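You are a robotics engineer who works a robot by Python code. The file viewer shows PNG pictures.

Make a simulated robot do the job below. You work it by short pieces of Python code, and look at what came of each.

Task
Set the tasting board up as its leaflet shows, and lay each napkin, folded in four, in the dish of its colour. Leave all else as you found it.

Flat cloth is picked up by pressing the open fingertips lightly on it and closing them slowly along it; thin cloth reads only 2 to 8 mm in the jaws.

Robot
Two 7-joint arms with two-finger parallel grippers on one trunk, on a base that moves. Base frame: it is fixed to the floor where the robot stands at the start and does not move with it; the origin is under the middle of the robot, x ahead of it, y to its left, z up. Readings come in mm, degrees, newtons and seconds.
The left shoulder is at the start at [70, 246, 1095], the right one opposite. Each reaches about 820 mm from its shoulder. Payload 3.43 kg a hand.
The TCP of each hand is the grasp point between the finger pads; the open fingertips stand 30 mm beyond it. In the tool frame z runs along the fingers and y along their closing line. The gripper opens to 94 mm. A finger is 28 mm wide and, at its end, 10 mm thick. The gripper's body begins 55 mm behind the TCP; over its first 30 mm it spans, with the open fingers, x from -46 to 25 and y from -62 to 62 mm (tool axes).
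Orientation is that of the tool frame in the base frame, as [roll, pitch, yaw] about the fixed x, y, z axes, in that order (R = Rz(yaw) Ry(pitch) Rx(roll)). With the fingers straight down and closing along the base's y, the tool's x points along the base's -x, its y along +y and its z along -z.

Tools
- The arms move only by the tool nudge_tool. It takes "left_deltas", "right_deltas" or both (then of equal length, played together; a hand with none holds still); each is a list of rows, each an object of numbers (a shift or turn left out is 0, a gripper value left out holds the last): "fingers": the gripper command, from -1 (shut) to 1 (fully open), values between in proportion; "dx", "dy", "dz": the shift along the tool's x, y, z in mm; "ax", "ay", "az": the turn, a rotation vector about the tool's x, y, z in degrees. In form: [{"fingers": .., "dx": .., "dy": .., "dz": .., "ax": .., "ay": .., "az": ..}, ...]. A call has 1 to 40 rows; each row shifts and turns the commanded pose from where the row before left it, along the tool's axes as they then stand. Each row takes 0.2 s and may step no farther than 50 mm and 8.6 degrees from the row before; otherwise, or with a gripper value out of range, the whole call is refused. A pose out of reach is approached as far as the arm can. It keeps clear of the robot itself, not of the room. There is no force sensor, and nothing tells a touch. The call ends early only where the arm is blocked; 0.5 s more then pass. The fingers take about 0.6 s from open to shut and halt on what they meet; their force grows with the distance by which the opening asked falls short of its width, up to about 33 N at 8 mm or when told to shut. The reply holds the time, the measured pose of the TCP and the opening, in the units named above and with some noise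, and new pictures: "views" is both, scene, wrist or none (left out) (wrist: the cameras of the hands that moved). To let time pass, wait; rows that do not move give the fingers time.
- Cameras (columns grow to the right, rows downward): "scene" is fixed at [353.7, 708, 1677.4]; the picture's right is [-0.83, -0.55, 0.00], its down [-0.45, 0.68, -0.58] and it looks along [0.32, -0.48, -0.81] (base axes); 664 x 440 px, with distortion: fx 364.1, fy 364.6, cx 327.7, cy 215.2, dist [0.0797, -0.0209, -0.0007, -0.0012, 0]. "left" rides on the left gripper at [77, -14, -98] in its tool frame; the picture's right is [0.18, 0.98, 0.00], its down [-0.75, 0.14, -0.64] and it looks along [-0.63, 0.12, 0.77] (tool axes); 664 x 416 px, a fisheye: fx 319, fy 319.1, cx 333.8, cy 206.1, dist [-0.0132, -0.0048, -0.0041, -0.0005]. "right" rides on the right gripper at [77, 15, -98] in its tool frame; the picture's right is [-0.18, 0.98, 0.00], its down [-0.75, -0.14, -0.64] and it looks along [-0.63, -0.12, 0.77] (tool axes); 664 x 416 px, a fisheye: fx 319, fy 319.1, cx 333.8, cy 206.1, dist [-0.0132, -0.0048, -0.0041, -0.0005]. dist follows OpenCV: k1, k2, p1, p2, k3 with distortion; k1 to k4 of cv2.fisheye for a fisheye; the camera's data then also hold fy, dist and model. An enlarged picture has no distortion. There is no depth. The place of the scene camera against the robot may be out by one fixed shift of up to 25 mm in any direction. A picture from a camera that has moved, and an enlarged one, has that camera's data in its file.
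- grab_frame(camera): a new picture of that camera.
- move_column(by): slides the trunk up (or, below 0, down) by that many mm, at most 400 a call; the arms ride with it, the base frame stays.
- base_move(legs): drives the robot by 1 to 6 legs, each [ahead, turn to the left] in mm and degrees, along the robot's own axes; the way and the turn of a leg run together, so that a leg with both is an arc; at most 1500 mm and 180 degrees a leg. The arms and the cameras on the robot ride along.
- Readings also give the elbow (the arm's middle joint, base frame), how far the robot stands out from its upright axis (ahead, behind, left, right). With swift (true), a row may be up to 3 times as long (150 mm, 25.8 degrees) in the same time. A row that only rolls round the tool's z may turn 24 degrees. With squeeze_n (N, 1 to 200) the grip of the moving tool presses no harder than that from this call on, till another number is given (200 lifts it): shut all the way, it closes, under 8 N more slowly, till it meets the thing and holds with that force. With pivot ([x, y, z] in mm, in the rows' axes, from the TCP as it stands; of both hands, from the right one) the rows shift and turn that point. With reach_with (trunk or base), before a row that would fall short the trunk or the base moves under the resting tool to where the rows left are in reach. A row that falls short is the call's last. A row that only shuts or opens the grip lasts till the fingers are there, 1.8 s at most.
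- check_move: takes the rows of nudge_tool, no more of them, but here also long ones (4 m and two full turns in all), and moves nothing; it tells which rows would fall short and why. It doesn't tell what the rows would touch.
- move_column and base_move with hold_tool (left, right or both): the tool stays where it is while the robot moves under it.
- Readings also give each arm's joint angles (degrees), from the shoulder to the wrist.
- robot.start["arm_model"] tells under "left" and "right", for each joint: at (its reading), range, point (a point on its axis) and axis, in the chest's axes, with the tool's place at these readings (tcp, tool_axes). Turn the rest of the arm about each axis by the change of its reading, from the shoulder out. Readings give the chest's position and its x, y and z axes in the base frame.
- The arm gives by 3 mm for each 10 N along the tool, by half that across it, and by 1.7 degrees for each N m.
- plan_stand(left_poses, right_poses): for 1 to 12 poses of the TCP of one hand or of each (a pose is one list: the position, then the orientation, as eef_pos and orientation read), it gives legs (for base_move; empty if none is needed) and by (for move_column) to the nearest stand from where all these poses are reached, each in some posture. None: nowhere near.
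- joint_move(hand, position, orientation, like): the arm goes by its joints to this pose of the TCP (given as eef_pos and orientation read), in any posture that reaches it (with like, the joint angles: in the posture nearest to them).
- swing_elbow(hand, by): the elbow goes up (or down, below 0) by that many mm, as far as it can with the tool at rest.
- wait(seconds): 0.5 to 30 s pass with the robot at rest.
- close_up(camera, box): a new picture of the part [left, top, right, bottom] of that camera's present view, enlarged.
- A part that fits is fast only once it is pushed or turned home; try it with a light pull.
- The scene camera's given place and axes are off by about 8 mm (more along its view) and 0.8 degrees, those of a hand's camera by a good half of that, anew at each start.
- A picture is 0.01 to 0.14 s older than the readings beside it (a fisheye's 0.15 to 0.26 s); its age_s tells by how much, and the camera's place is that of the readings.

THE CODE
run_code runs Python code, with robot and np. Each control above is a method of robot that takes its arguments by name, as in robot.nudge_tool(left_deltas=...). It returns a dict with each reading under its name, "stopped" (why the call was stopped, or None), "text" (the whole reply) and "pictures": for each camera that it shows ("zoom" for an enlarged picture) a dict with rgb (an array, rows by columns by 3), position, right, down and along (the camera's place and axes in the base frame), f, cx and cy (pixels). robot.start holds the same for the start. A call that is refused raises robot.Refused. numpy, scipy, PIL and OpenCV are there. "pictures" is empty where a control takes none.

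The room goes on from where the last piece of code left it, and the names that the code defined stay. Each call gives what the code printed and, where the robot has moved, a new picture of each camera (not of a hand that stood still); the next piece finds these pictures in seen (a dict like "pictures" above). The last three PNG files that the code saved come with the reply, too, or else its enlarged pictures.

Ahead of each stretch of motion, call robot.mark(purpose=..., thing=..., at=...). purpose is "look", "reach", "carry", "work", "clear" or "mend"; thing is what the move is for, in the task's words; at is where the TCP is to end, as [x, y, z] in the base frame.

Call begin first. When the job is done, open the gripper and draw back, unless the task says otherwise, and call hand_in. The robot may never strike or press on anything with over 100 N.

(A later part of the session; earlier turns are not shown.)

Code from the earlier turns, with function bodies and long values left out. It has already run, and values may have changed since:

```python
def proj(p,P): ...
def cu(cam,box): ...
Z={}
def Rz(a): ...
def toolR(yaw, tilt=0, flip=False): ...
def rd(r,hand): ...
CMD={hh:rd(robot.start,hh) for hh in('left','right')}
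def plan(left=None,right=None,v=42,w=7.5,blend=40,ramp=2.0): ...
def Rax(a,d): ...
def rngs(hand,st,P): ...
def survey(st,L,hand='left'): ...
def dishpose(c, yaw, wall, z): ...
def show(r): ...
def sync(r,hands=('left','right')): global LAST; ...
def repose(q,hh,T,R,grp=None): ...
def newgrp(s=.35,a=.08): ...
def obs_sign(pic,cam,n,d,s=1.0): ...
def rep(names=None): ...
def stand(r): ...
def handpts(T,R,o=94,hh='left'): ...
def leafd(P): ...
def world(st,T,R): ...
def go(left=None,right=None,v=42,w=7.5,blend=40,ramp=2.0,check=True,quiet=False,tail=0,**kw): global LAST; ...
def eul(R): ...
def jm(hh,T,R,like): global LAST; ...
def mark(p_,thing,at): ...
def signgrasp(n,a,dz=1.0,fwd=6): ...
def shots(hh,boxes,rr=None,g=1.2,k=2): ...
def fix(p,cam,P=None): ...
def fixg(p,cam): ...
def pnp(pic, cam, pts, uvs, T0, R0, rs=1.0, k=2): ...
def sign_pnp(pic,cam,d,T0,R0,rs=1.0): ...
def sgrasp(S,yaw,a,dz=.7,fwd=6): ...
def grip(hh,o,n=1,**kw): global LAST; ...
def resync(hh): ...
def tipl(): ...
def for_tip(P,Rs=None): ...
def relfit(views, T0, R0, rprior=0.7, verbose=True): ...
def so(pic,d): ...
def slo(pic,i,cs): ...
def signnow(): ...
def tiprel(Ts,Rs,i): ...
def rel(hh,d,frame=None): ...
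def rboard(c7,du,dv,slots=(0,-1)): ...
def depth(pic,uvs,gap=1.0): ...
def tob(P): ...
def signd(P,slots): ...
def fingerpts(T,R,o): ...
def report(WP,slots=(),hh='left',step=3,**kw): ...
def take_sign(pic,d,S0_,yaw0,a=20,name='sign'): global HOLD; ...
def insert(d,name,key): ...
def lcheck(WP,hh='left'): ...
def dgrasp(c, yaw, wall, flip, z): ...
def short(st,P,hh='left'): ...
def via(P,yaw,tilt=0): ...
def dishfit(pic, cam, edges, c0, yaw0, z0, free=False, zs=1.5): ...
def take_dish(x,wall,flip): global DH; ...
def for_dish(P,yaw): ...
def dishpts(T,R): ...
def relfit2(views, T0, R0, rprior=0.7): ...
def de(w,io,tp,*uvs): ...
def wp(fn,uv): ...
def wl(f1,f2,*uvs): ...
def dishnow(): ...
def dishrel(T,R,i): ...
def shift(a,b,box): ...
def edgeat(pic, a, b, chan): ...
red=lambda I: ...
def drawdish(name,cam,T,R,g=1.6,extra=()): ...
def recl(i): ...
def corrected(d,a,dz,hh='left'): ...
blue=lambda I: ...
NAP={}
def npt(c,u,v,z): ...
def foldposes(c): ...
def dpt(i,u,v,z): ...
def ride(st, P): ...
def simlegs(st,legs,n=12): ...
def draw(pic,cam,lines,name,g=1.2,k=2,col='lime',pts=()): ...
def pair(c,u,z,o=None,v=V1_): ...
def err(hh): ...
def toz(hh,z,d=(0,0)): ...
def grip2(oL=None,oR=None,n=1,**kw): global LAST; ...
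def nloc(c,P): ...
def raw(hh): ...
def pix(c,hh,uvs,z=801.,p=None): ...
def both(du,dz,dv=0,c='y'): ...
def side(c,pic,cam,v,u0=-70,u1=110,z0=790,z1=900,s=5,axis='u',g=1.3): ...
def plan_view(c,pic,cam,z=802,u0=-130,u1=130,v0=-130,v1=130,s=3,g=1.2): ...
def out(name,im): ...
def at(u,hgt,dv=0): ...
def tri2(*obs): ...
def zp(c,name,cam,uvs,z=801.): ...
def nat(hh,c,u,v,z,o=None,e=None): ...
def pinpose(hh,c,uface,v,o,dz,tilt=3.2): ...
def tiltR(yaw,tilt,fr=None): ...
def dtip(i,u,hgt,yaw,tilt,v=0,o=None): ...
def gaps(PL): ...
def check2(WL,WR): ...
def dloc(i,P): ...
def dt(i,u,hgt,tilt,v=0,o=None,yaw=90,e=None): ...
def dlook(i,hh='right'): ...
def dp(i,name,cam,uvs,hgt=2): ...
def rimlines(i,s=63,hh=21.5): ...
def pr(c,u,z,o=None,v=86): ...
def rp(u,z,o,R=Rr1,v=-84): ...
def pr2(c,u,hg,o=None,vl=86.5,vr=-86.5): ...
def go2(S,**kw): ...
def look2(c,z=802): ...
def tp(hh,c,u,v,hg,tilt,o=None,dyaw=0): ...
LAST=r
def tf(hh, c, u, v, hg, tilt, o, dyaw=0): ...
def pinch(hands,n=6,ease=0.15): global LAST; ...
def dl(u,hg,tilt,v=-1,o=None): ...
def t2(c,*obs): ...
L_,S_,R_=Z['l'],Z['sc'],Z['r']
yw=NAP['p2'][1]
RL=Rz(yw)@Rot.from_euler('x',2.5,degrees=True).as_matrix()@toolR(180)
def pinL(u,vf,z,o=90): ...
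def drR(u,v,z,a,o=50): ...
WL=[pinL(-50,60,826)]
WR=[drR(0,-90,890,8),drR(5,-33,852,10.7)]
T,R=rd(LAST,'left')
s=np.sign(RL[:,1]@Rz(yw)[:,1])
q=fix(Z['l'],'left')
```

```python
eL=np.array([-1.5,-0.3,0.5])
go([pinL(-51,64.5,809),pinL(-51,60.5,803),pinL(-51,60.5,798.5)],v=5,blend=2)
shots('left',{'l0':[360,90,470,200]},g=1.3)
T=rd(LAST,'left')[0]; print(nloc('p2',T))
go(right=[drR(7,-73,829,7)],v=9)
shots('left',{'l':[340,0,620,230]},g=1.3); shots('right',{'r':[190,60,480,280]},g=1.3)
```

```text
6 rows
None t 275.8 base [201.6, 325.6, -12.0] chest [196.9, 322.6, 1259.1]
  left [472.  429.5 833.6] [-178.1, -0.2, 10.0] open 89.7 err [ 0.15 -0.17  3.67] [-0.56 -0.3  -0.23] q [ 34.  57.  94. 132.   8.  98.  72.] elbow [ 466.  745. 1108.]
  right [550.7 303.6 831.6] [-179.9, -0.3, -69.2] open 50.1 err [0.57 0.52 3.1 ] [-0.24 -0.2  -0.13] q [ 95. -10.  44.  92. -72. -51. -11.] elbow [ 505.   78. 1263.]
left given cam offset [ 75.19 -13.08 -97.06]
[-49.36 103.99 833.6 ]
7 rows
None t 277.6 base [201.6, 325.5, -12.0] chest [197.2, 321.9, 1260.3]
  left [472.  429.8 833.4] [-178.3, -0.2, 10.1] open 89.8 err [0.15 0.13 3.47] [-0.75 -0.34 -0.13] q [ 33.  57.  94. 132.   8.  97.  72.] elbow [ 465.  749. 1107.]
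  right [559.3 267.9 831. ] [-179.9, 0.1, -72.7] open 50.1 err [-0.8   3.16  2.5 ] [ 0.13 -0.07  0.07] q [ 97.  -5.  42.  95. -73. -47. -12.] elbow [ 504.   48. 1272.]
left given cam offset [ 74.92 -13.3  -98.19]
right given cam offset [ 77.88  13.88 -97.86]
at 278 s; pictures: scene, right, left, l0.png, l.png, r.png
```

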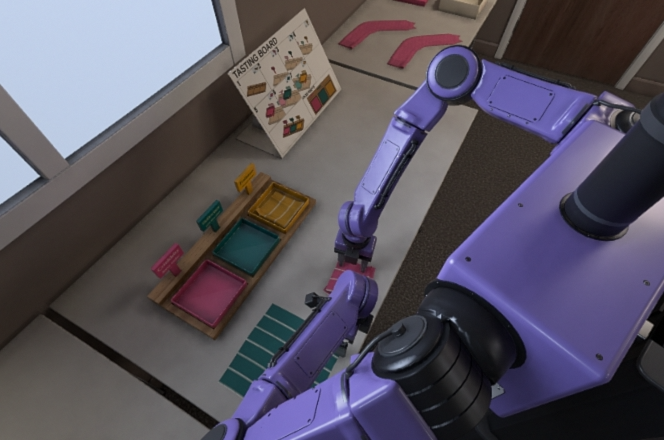

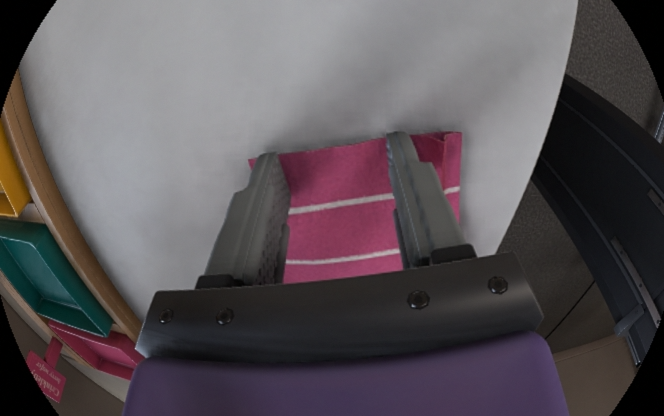

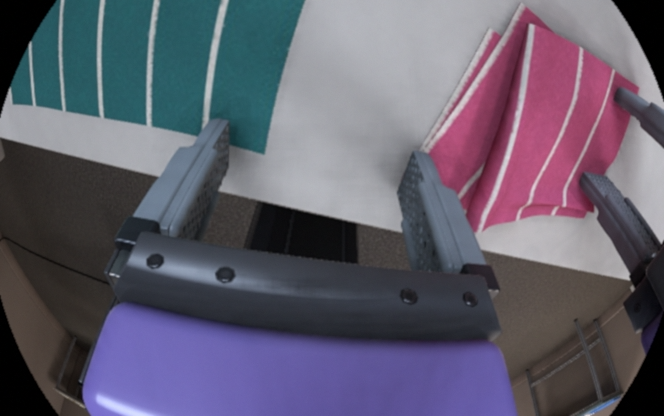

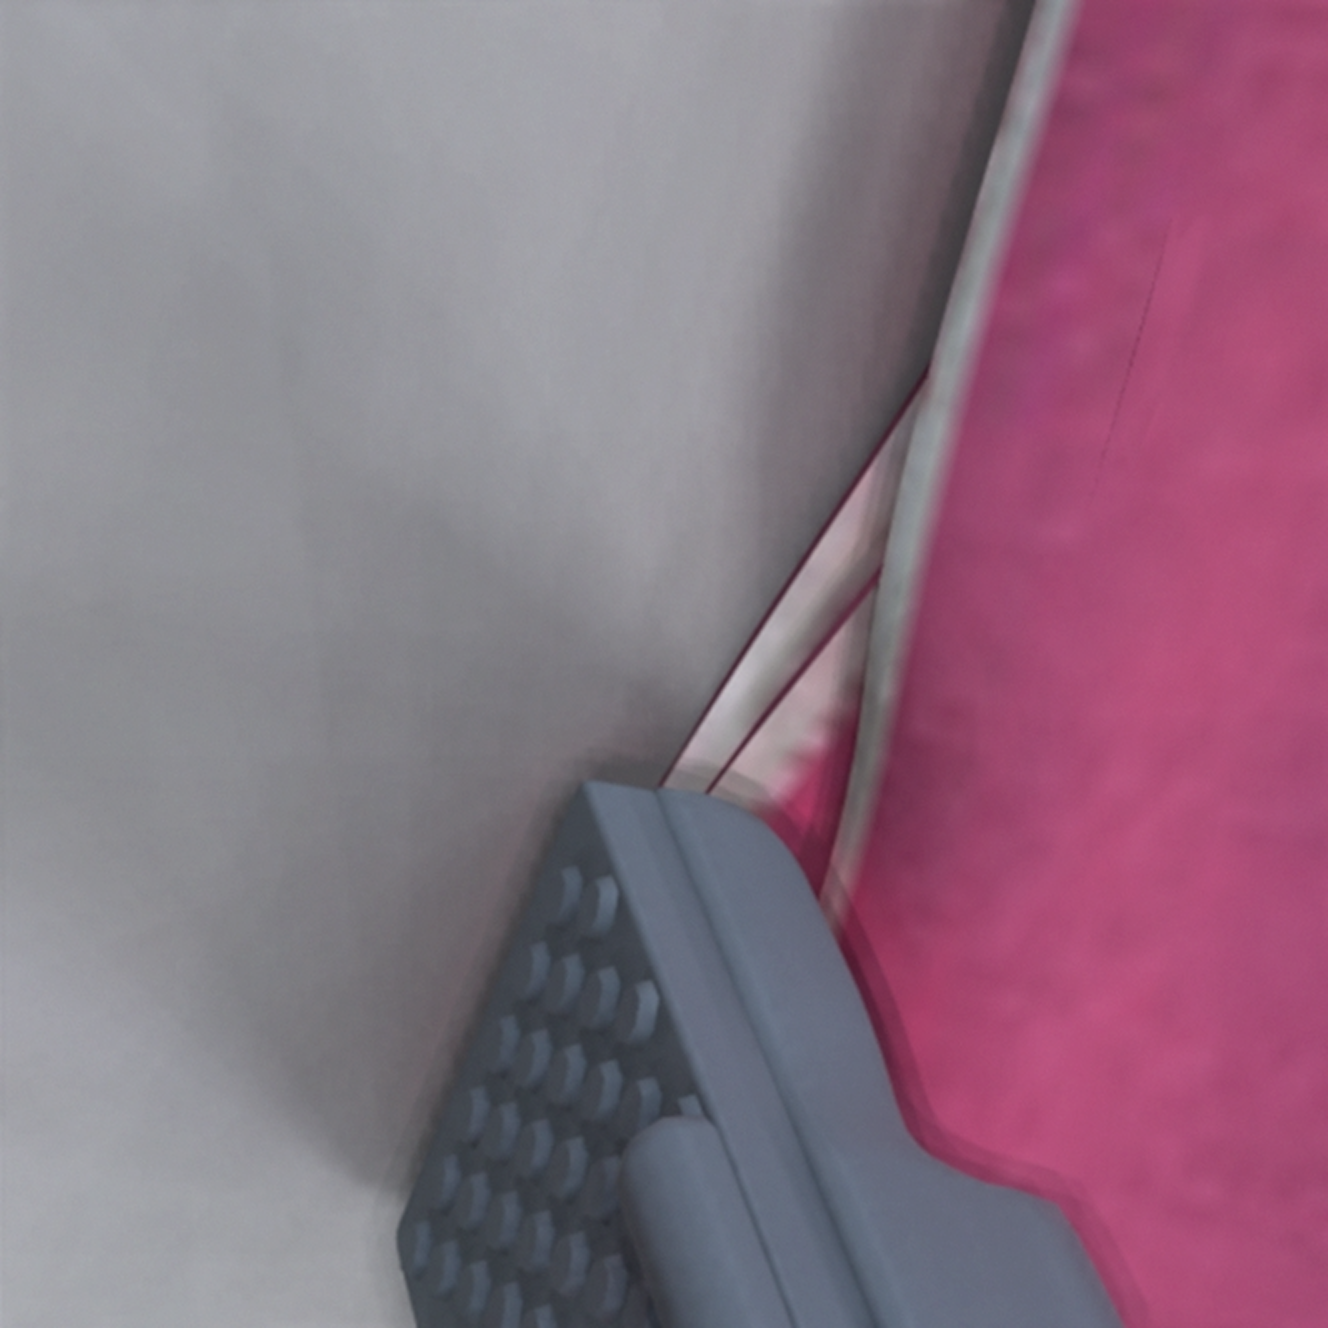

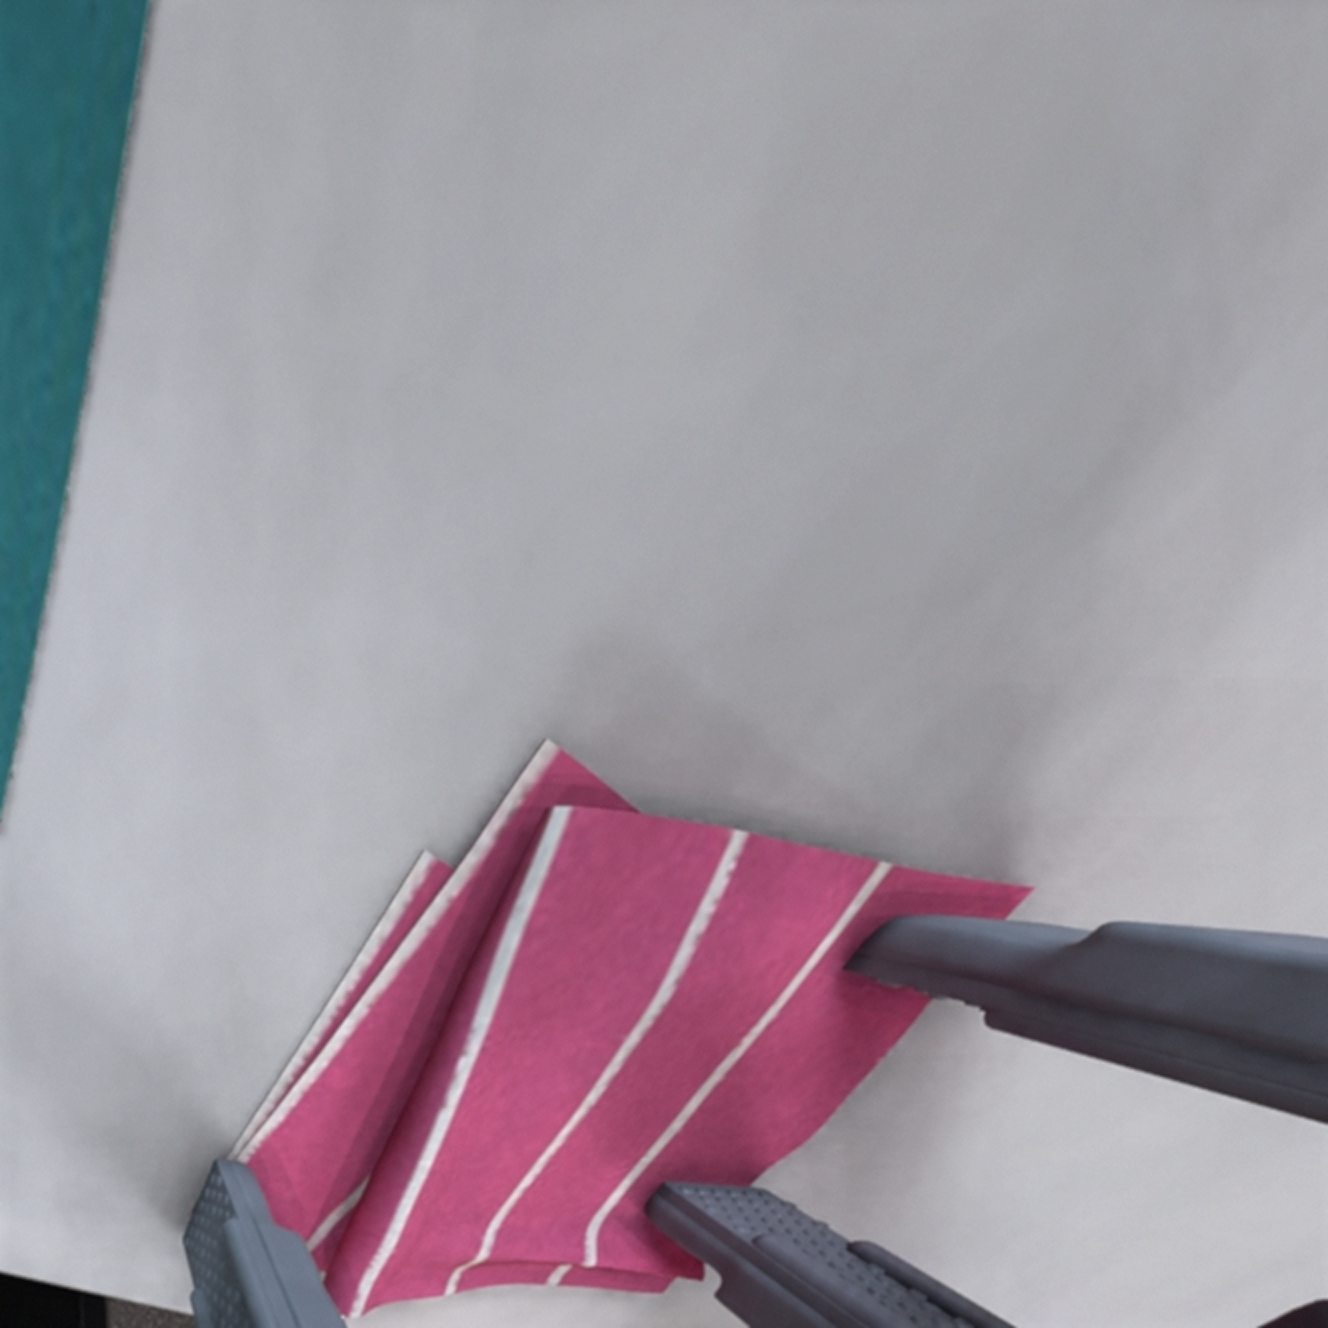

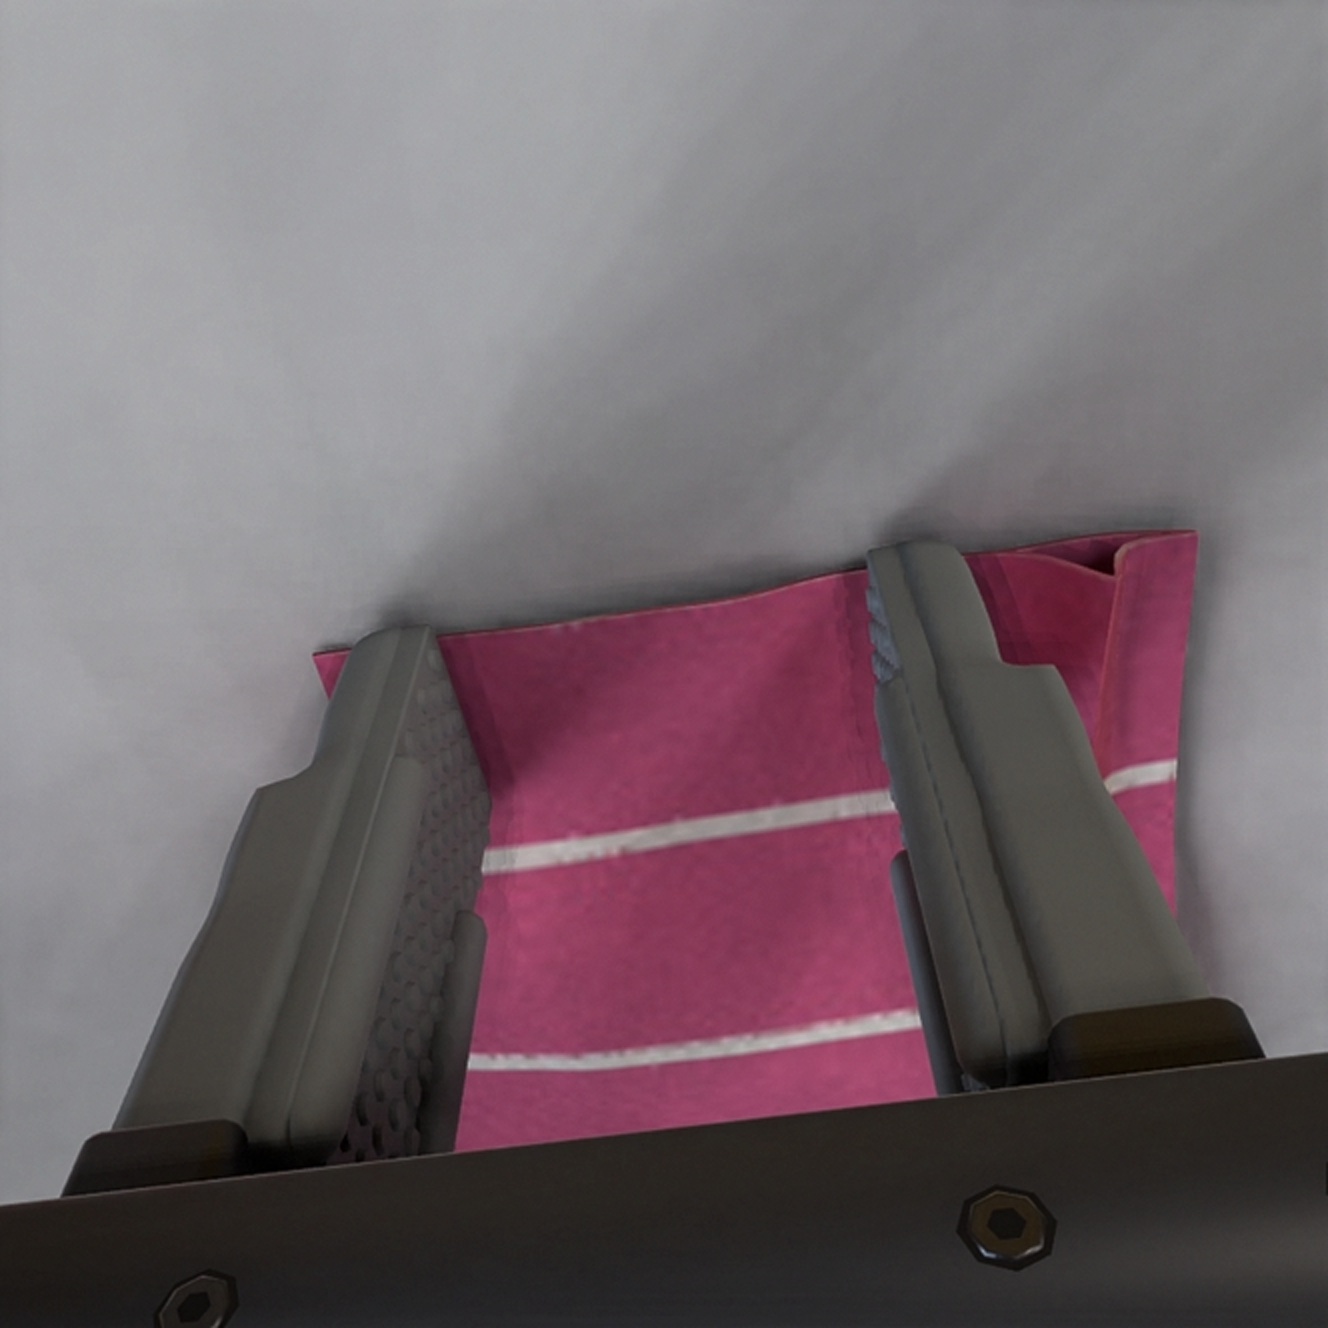

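```python
go(right=[drR(11,-130,829,1)],v=10)
shots('left',{'l':[370,0,640,260]},g=1.3); shots('right',{'r':[190,60,480,280]},g=1.3)
u=proj(fix(seen['scene'],'scene'),npt('p2',0,-45,800)[None])[0]
Z['sc']=cu('scene',[int(u[0]-60),int(u[1]-55),int(u[0]+60),int(u[1]+55)])
out('pv',np.hstack([plan_view('p2',Z['l'],'left',803,u0=-90,u1=80,v0=-160,v1=80,s=3),plan_view('p2',Z['sc'],'scene',803,u0=-90,u1=80,v0=-160,v1=80,s=3)]))
print(nloc('p2',rd(LAST,'right')[0]))
```

```text
8 rows
None t 279.7 base [201.6, 325.6, -12.0] chest [195.4, 322.1, 1263.0]
  left [472.1 429.7 833.4] [-178.3, -0.2, 10.1] open 89.7 err [0.25 0.03 3.47] [-0.75 -0.34 -0.13] q [ 33.  57.  93. 132.   8.  97.  72.] elbow [ 463.  748. 1109.]
  right [573.6 210.8 831.9] [-179.8, -0.1, -78.7] open 50.1 err [-0.56  1.44  3.4 ] [-0.06 -0.22  0.07] q [ 98.   2.  38.  98. -75. -45. -12.] elbow [ 497.   11. 1282.]
left given cam offset [ 75.02 -13.28 -98.19]
right given cam offset [ 76.5   14.2  -96.92]
[  11.78 -129.28  831.9 ]
at 280 s; pictures: scene, right, l.png, r.png, pv.png
```

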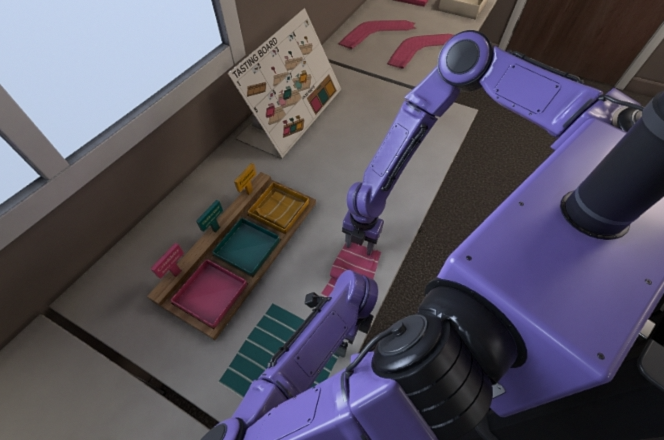

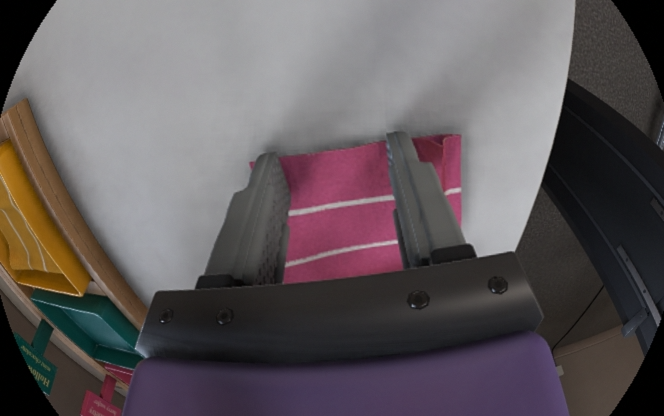

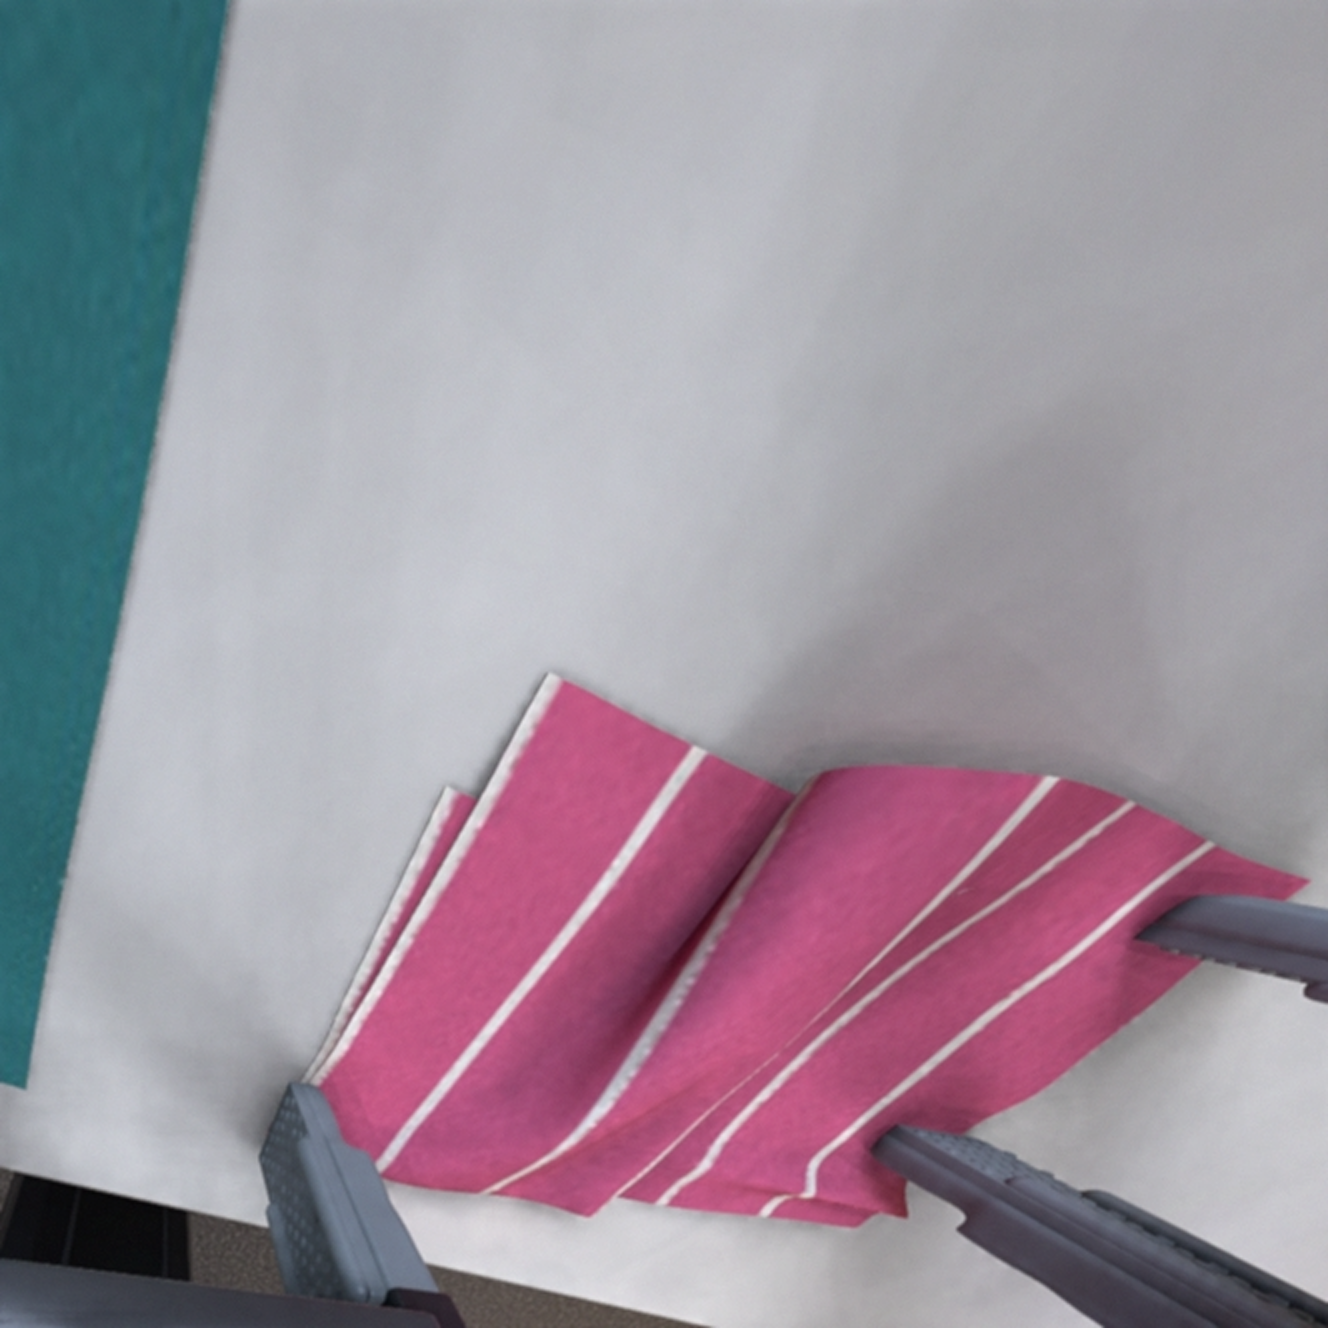

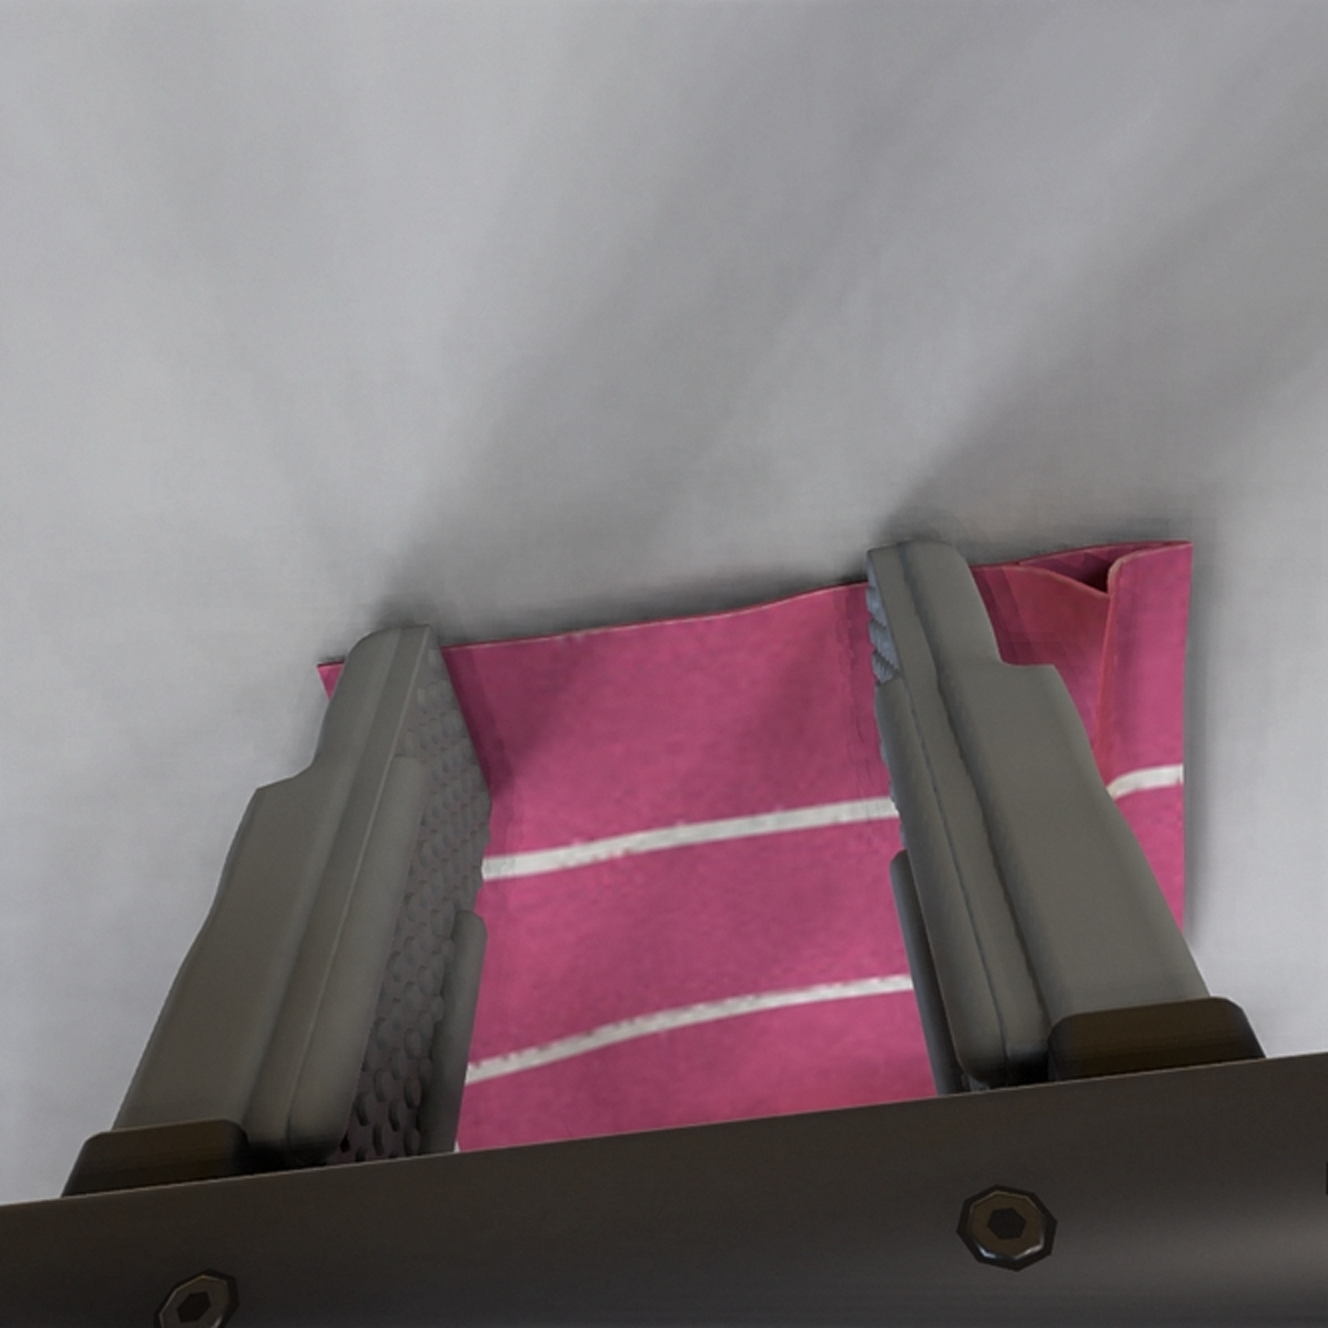

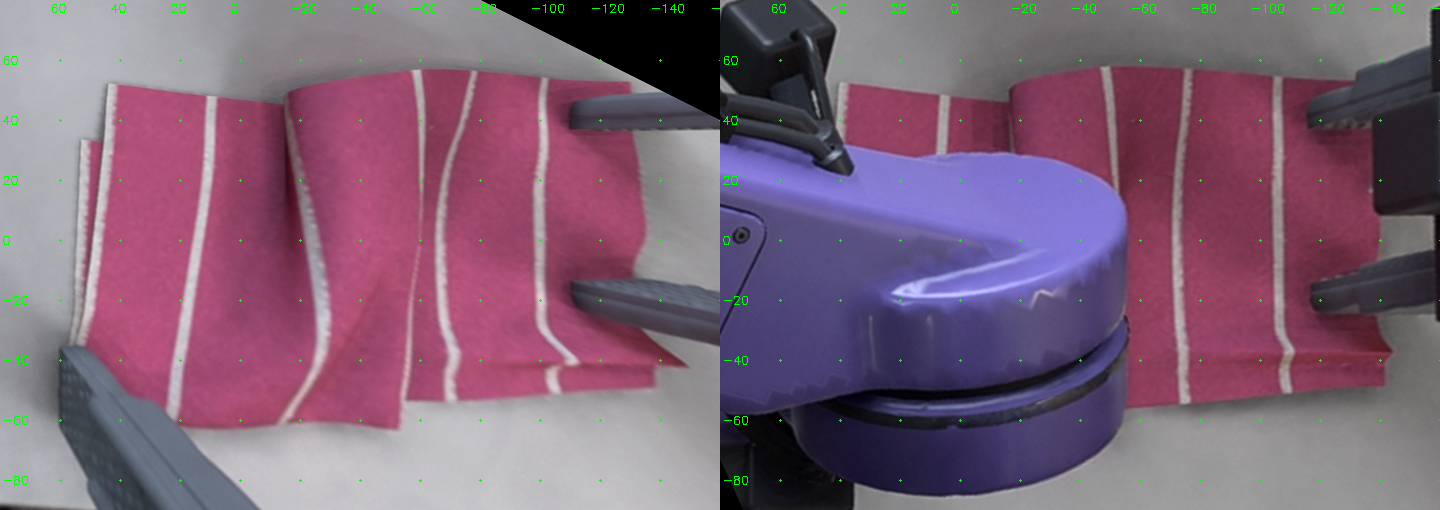

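```python
go(right=[drR(11,-144,829.5,0)],v=6)
shots('left',{'l':[370,0,640,260]},g=1.3)
Z['sc']=cu('scene',[int(u[0]-60),int(u[1]-55),int(u[0]+60),int(u[1]+55)])
out('pv',np.hstack([plan_view('p2',Z['l'],'left',803,u0=-90,u1=80,v0=-170,v1=70,s=3),plan_view('p2',Z['sc'],'scene',803,u0=-90,u1=80,v0=-170,v1=70,s=3)]))
print(nloc('p2',rd(LAST,'right')[0]))
```

```text
4 rows
None t 280.8 base [201.6, 325.6, -12.0] chest [195.4, 322.0, 1263.0]
  left [472.1 429.7 833.5] [-178.3, -0.2, 10.1] open 89.7 err [0.25 0.03 3.57] [-0.75 -0.34 -0.13] q [ 33.  57.  93. 132.   8.  97.  72.] elbow [ 463.  748. 1109.]
  right [575.8 198.2 831.3] [-179.8, 0.3, -79.7] open 50.1 err [-0.85  2.62  2.3 ] [ 0.33 -0.14  0.07] q [ 99.   4.  38.  98. -75. -44. -13.] elbow [ 496.    6. 1284.]
left given cam offset [ 75.02 -13.28 -98.09]
[  11.71 -142.07  831.3 ]
at 281 s; pictures: scene, right, l.png, pv.png
```

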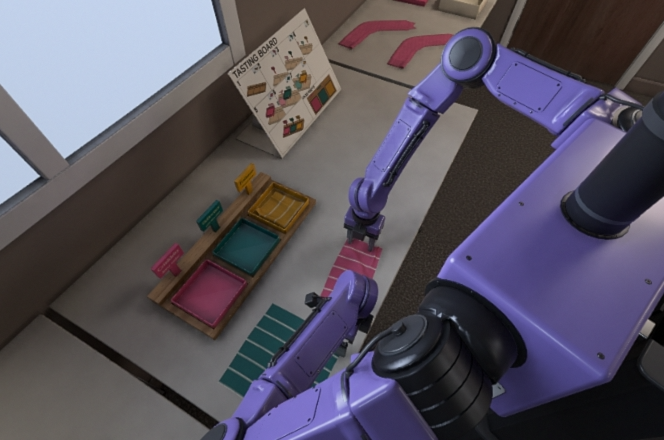

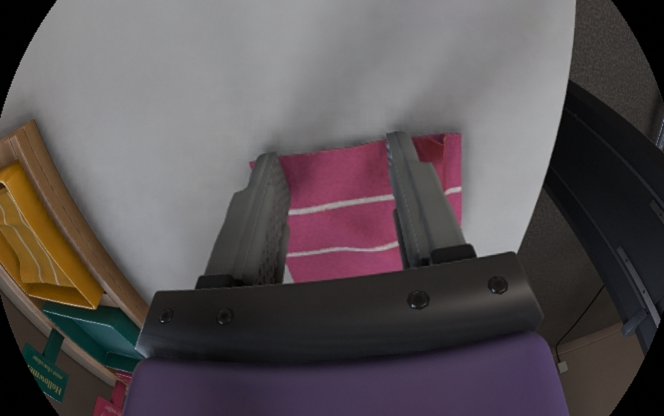

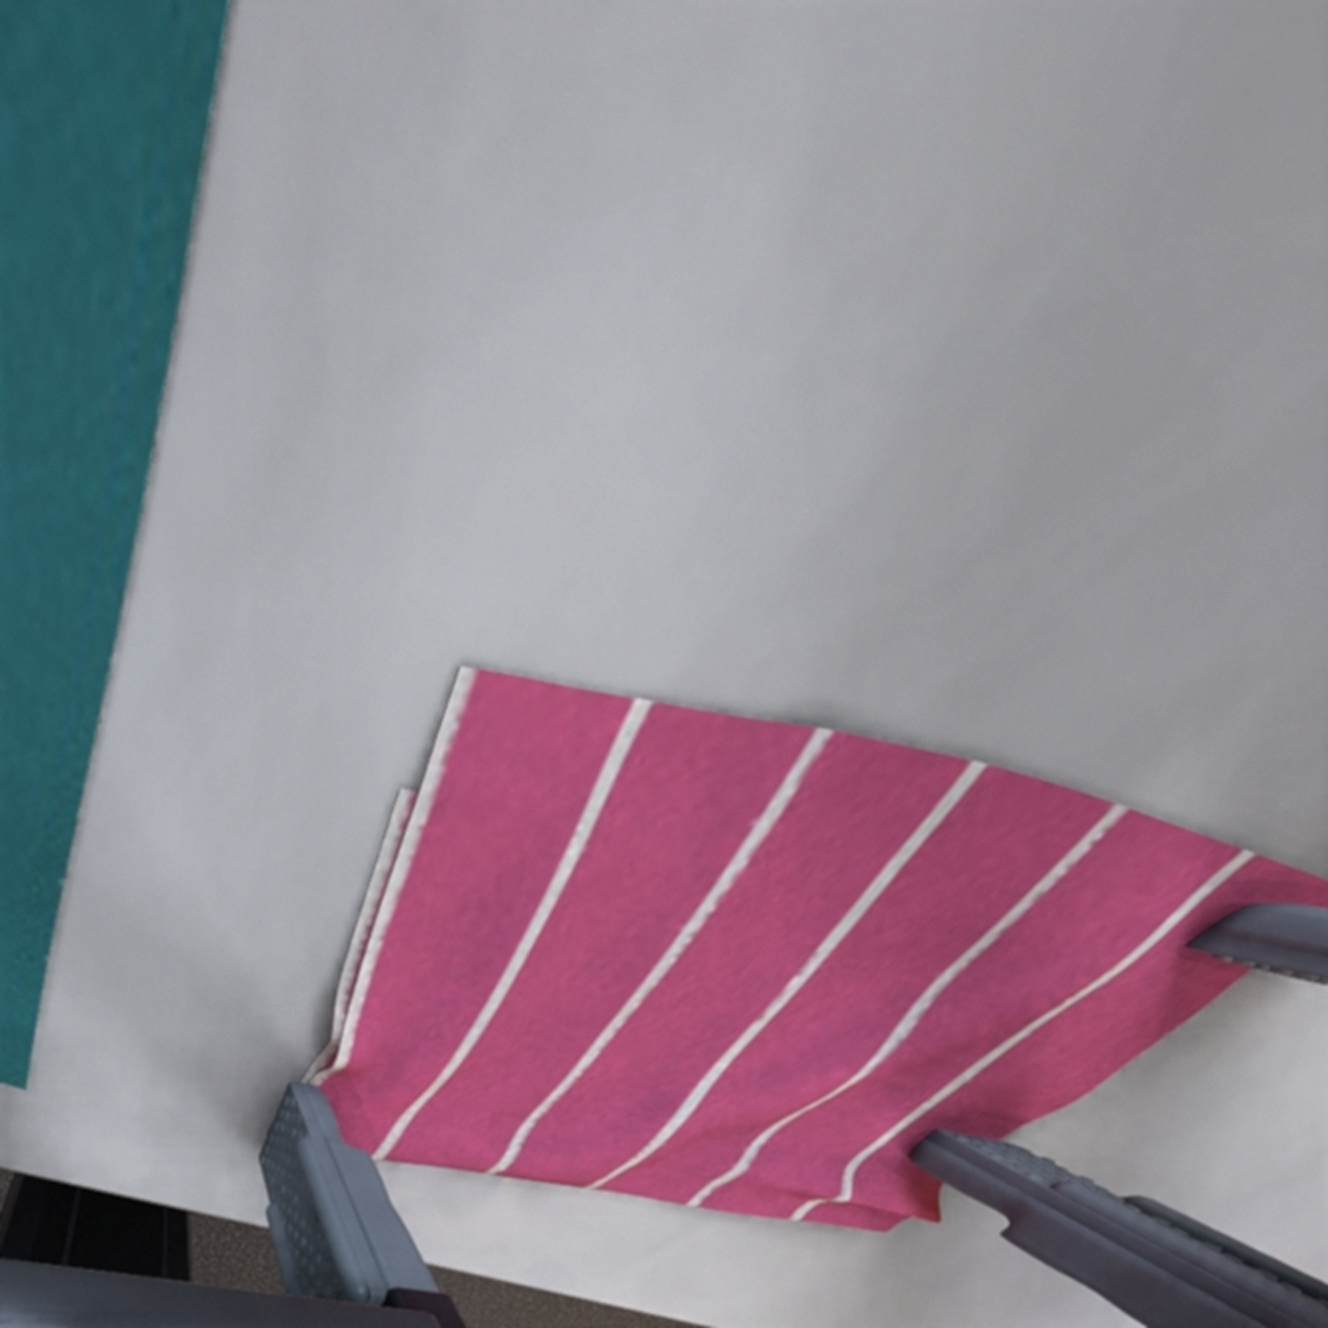

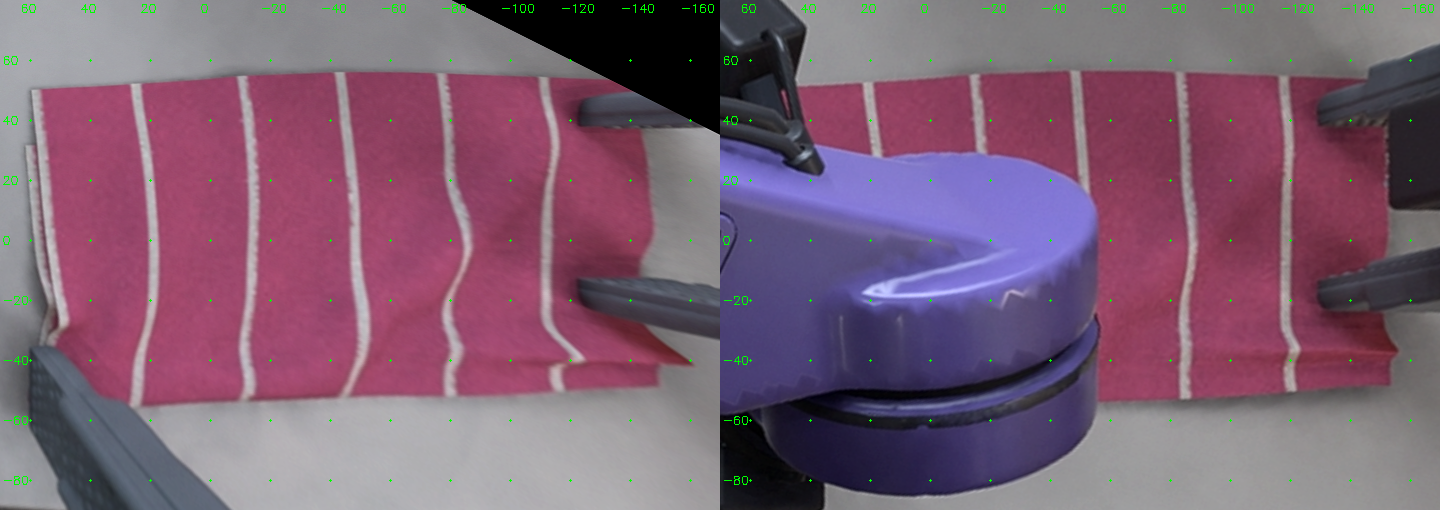

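```python
NAP['p3']=(npt('p2',2,-49,0)[:2],NAP['p2'][1]+1.0); yw=NAP['p3'][1]
TL_,RL_=CMD['left']; TR_,RR_=CMD['right']
WL=[(TL_+[0,0,30],RL_,85),(npt('p3',-5,25,872),toolR(yw+180),44),(npt('p3',0,-2,850),toolR(yw+180),44)]
WR=[(TR_+[0,0,45],RR_),(npt('p',-50,-215,925),toolR(95),44)]
PL=plan(WL,WR,v=34,blend=20); print(len(PL['left']),gaps(PL))
mark('reach','pink napkin',npt('p3',0,-2,831))
go(WL,WR,v=34,blend=20)
shots('left',{'l':[100,0,570,320]},g=1.3)
u=proj(fix(seen['scene'],'scene'),npt('p3',0,0,800)[None])[0]
Z['sc']=cu('scene',[int(u[0]-70),int(u[1]-65),int(u[0]+70),int(u[1]+65)])
out('pv',np.hstack([plan_view('p3',Z['l'],'left',802,u0=-80,u1=80,s=3),plan_view('p3',Z['sc'],'scene',803,u0=-80,u1=80,s=3)])); print(nloc('p3',rd(LAST,'left')[0]))
```

```text
8 67
8 rows
None t 283.2 base [201.6, 325.5, -12.0] chest [198.1, 322.1, 1261.8]
  left [552.  286.3 847.6] [-179.9, -0.2, 11.0] open 43.5 err [ 1.9   0.19 -2.4 ] [ 0.14 -0.18 -0.23] q [ 44.  29.  98. 108.  14. 106.  67.] elbow [ 526.  618. 1071.]
  right [548.3 114.1 926.9] [-179.7, 0.2, -85.0] open 44.5 err [ 0.26 -1.29  1.9 ] [ 0.23 -0.28 -0.  ] q [119.  23.  34. 120. -72. -47. -13.] elbow [ 441.  -80. 1370.]
left given cam offset [ 74.83 -14.93 -97.71]
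[  1.9   -2.18 847.6 ]
at 283 s; pictures: scene, right, left, l.png, pv.png
```

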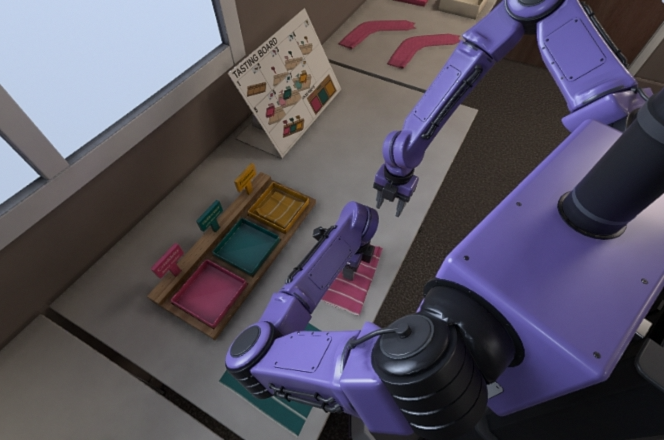

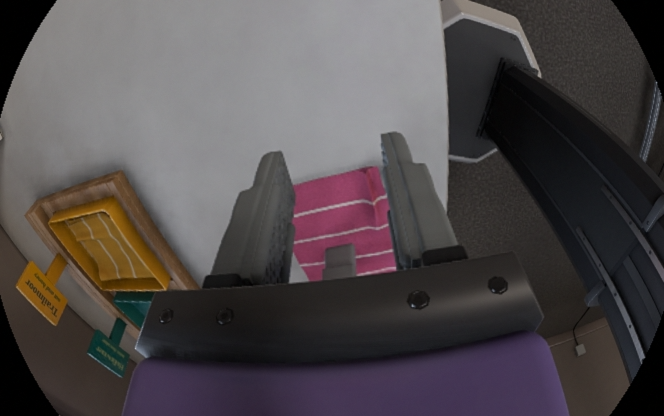

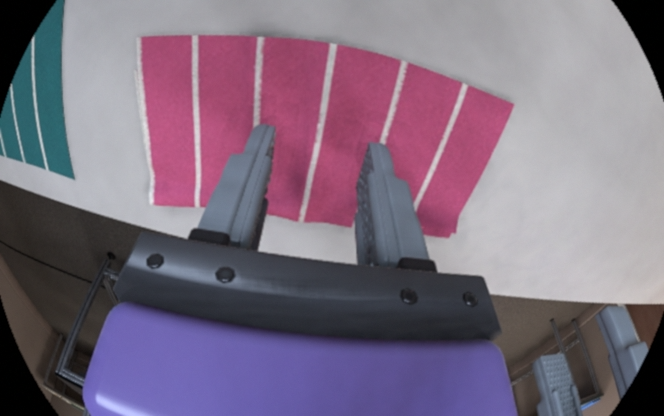

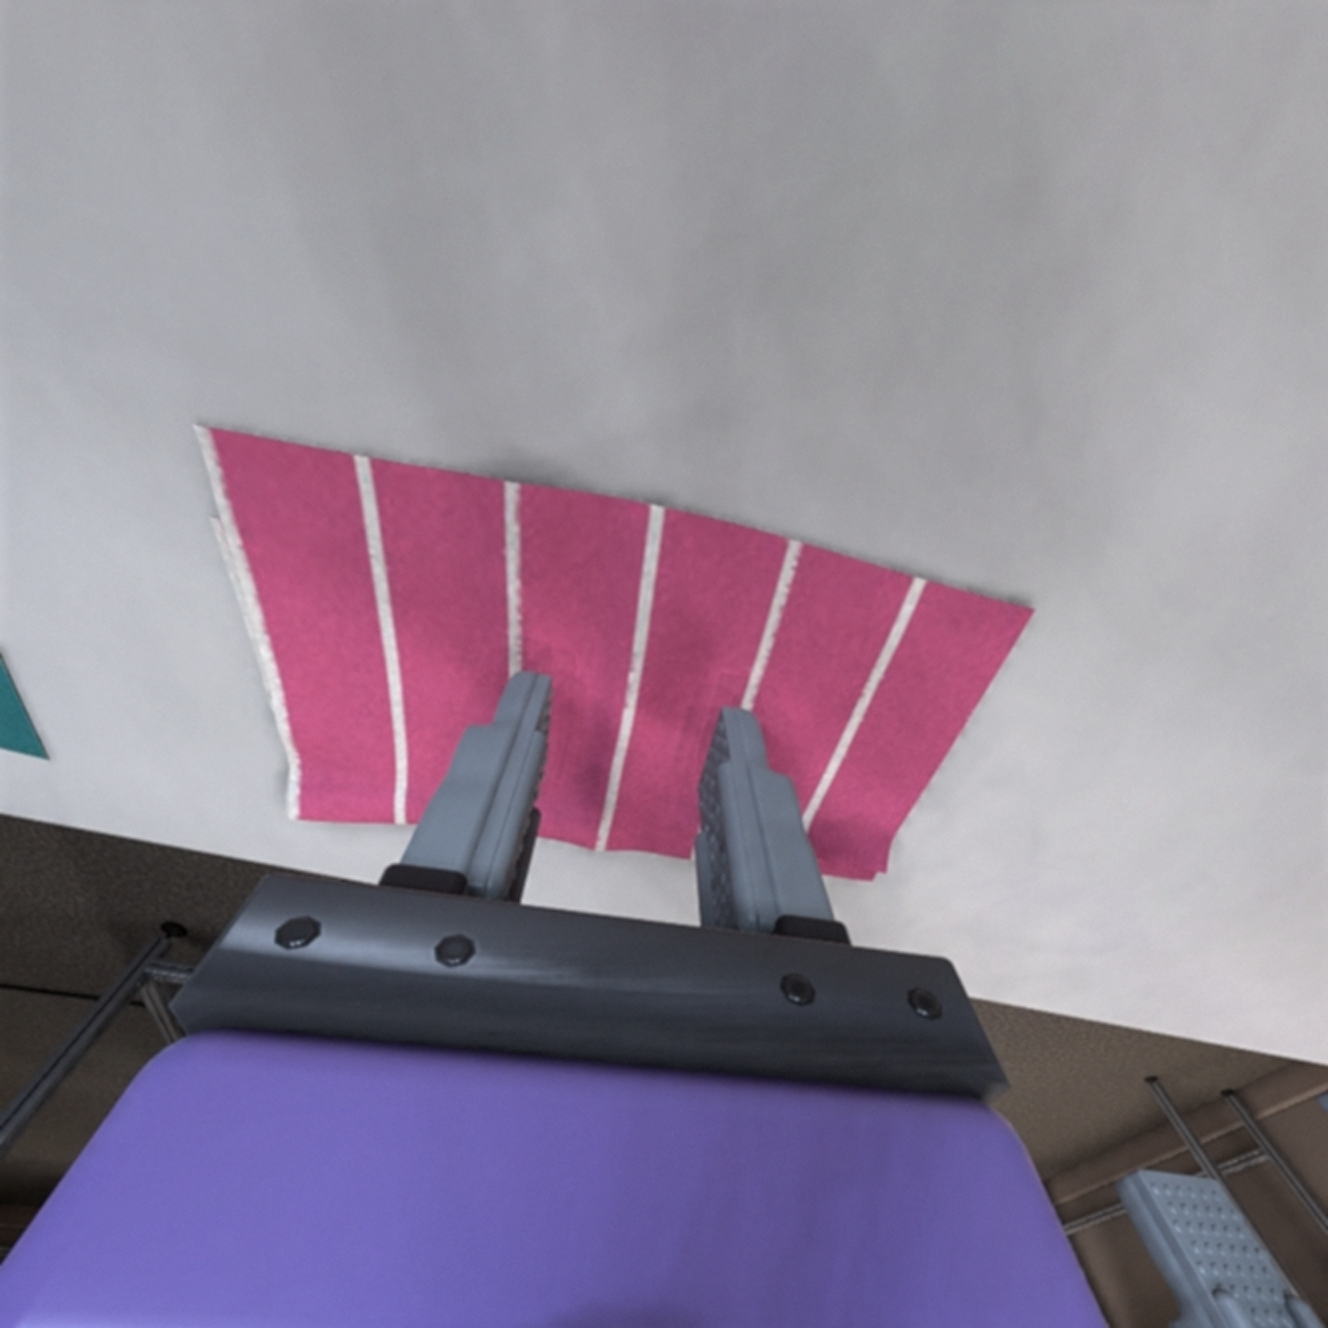

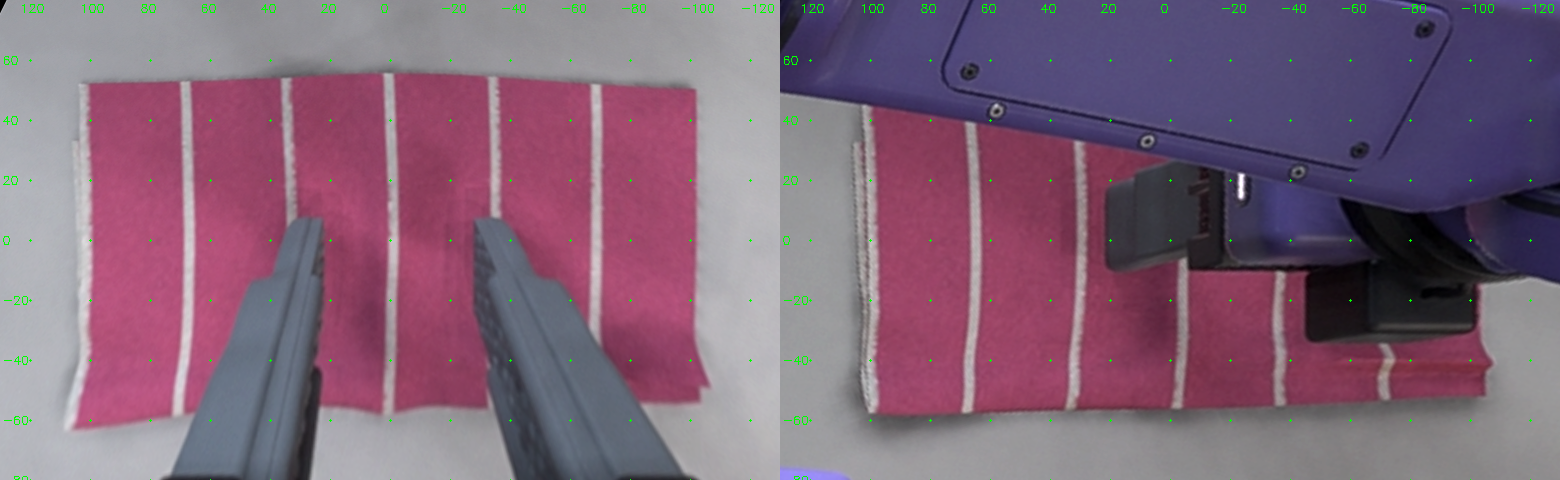

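```python
go(left=[nat('left','p3',1.5,1.0,829.0,46,e=np.array([0.3,-0.2,-0.9]))],v=9)
print(nloc('p3',rd(LAST,'left')[0]))
```

```text
4 rows
None t 285.0 base [201.6, 325.5, -12.0] chest [197.7, 321.9, 1261.8]
  left [550.2 289.8 830.2] [-180.0, -0.2, 11.0] open 48.8 err [-0.49  0.26  0.3 ] [ 0.04 -0.2  -0.23] q [ 43.  29.  97. 107.  13. 104.  67.] elbow [ 522.  622. 1066.]
  right [548.4 114.6 926.9] [-179.7, 0.2, -85.0] open 44.5 err [ 0.36 -0.79  1.9 ] [ 0.23 -0.28 -0.  ] q [119.  23.  34. 120. -72. -47. -13.] elbow [ 442.  -81. 1369.]
[  0.81   1.6  830.2 ]
at 285 s; pictures: scene, left
```

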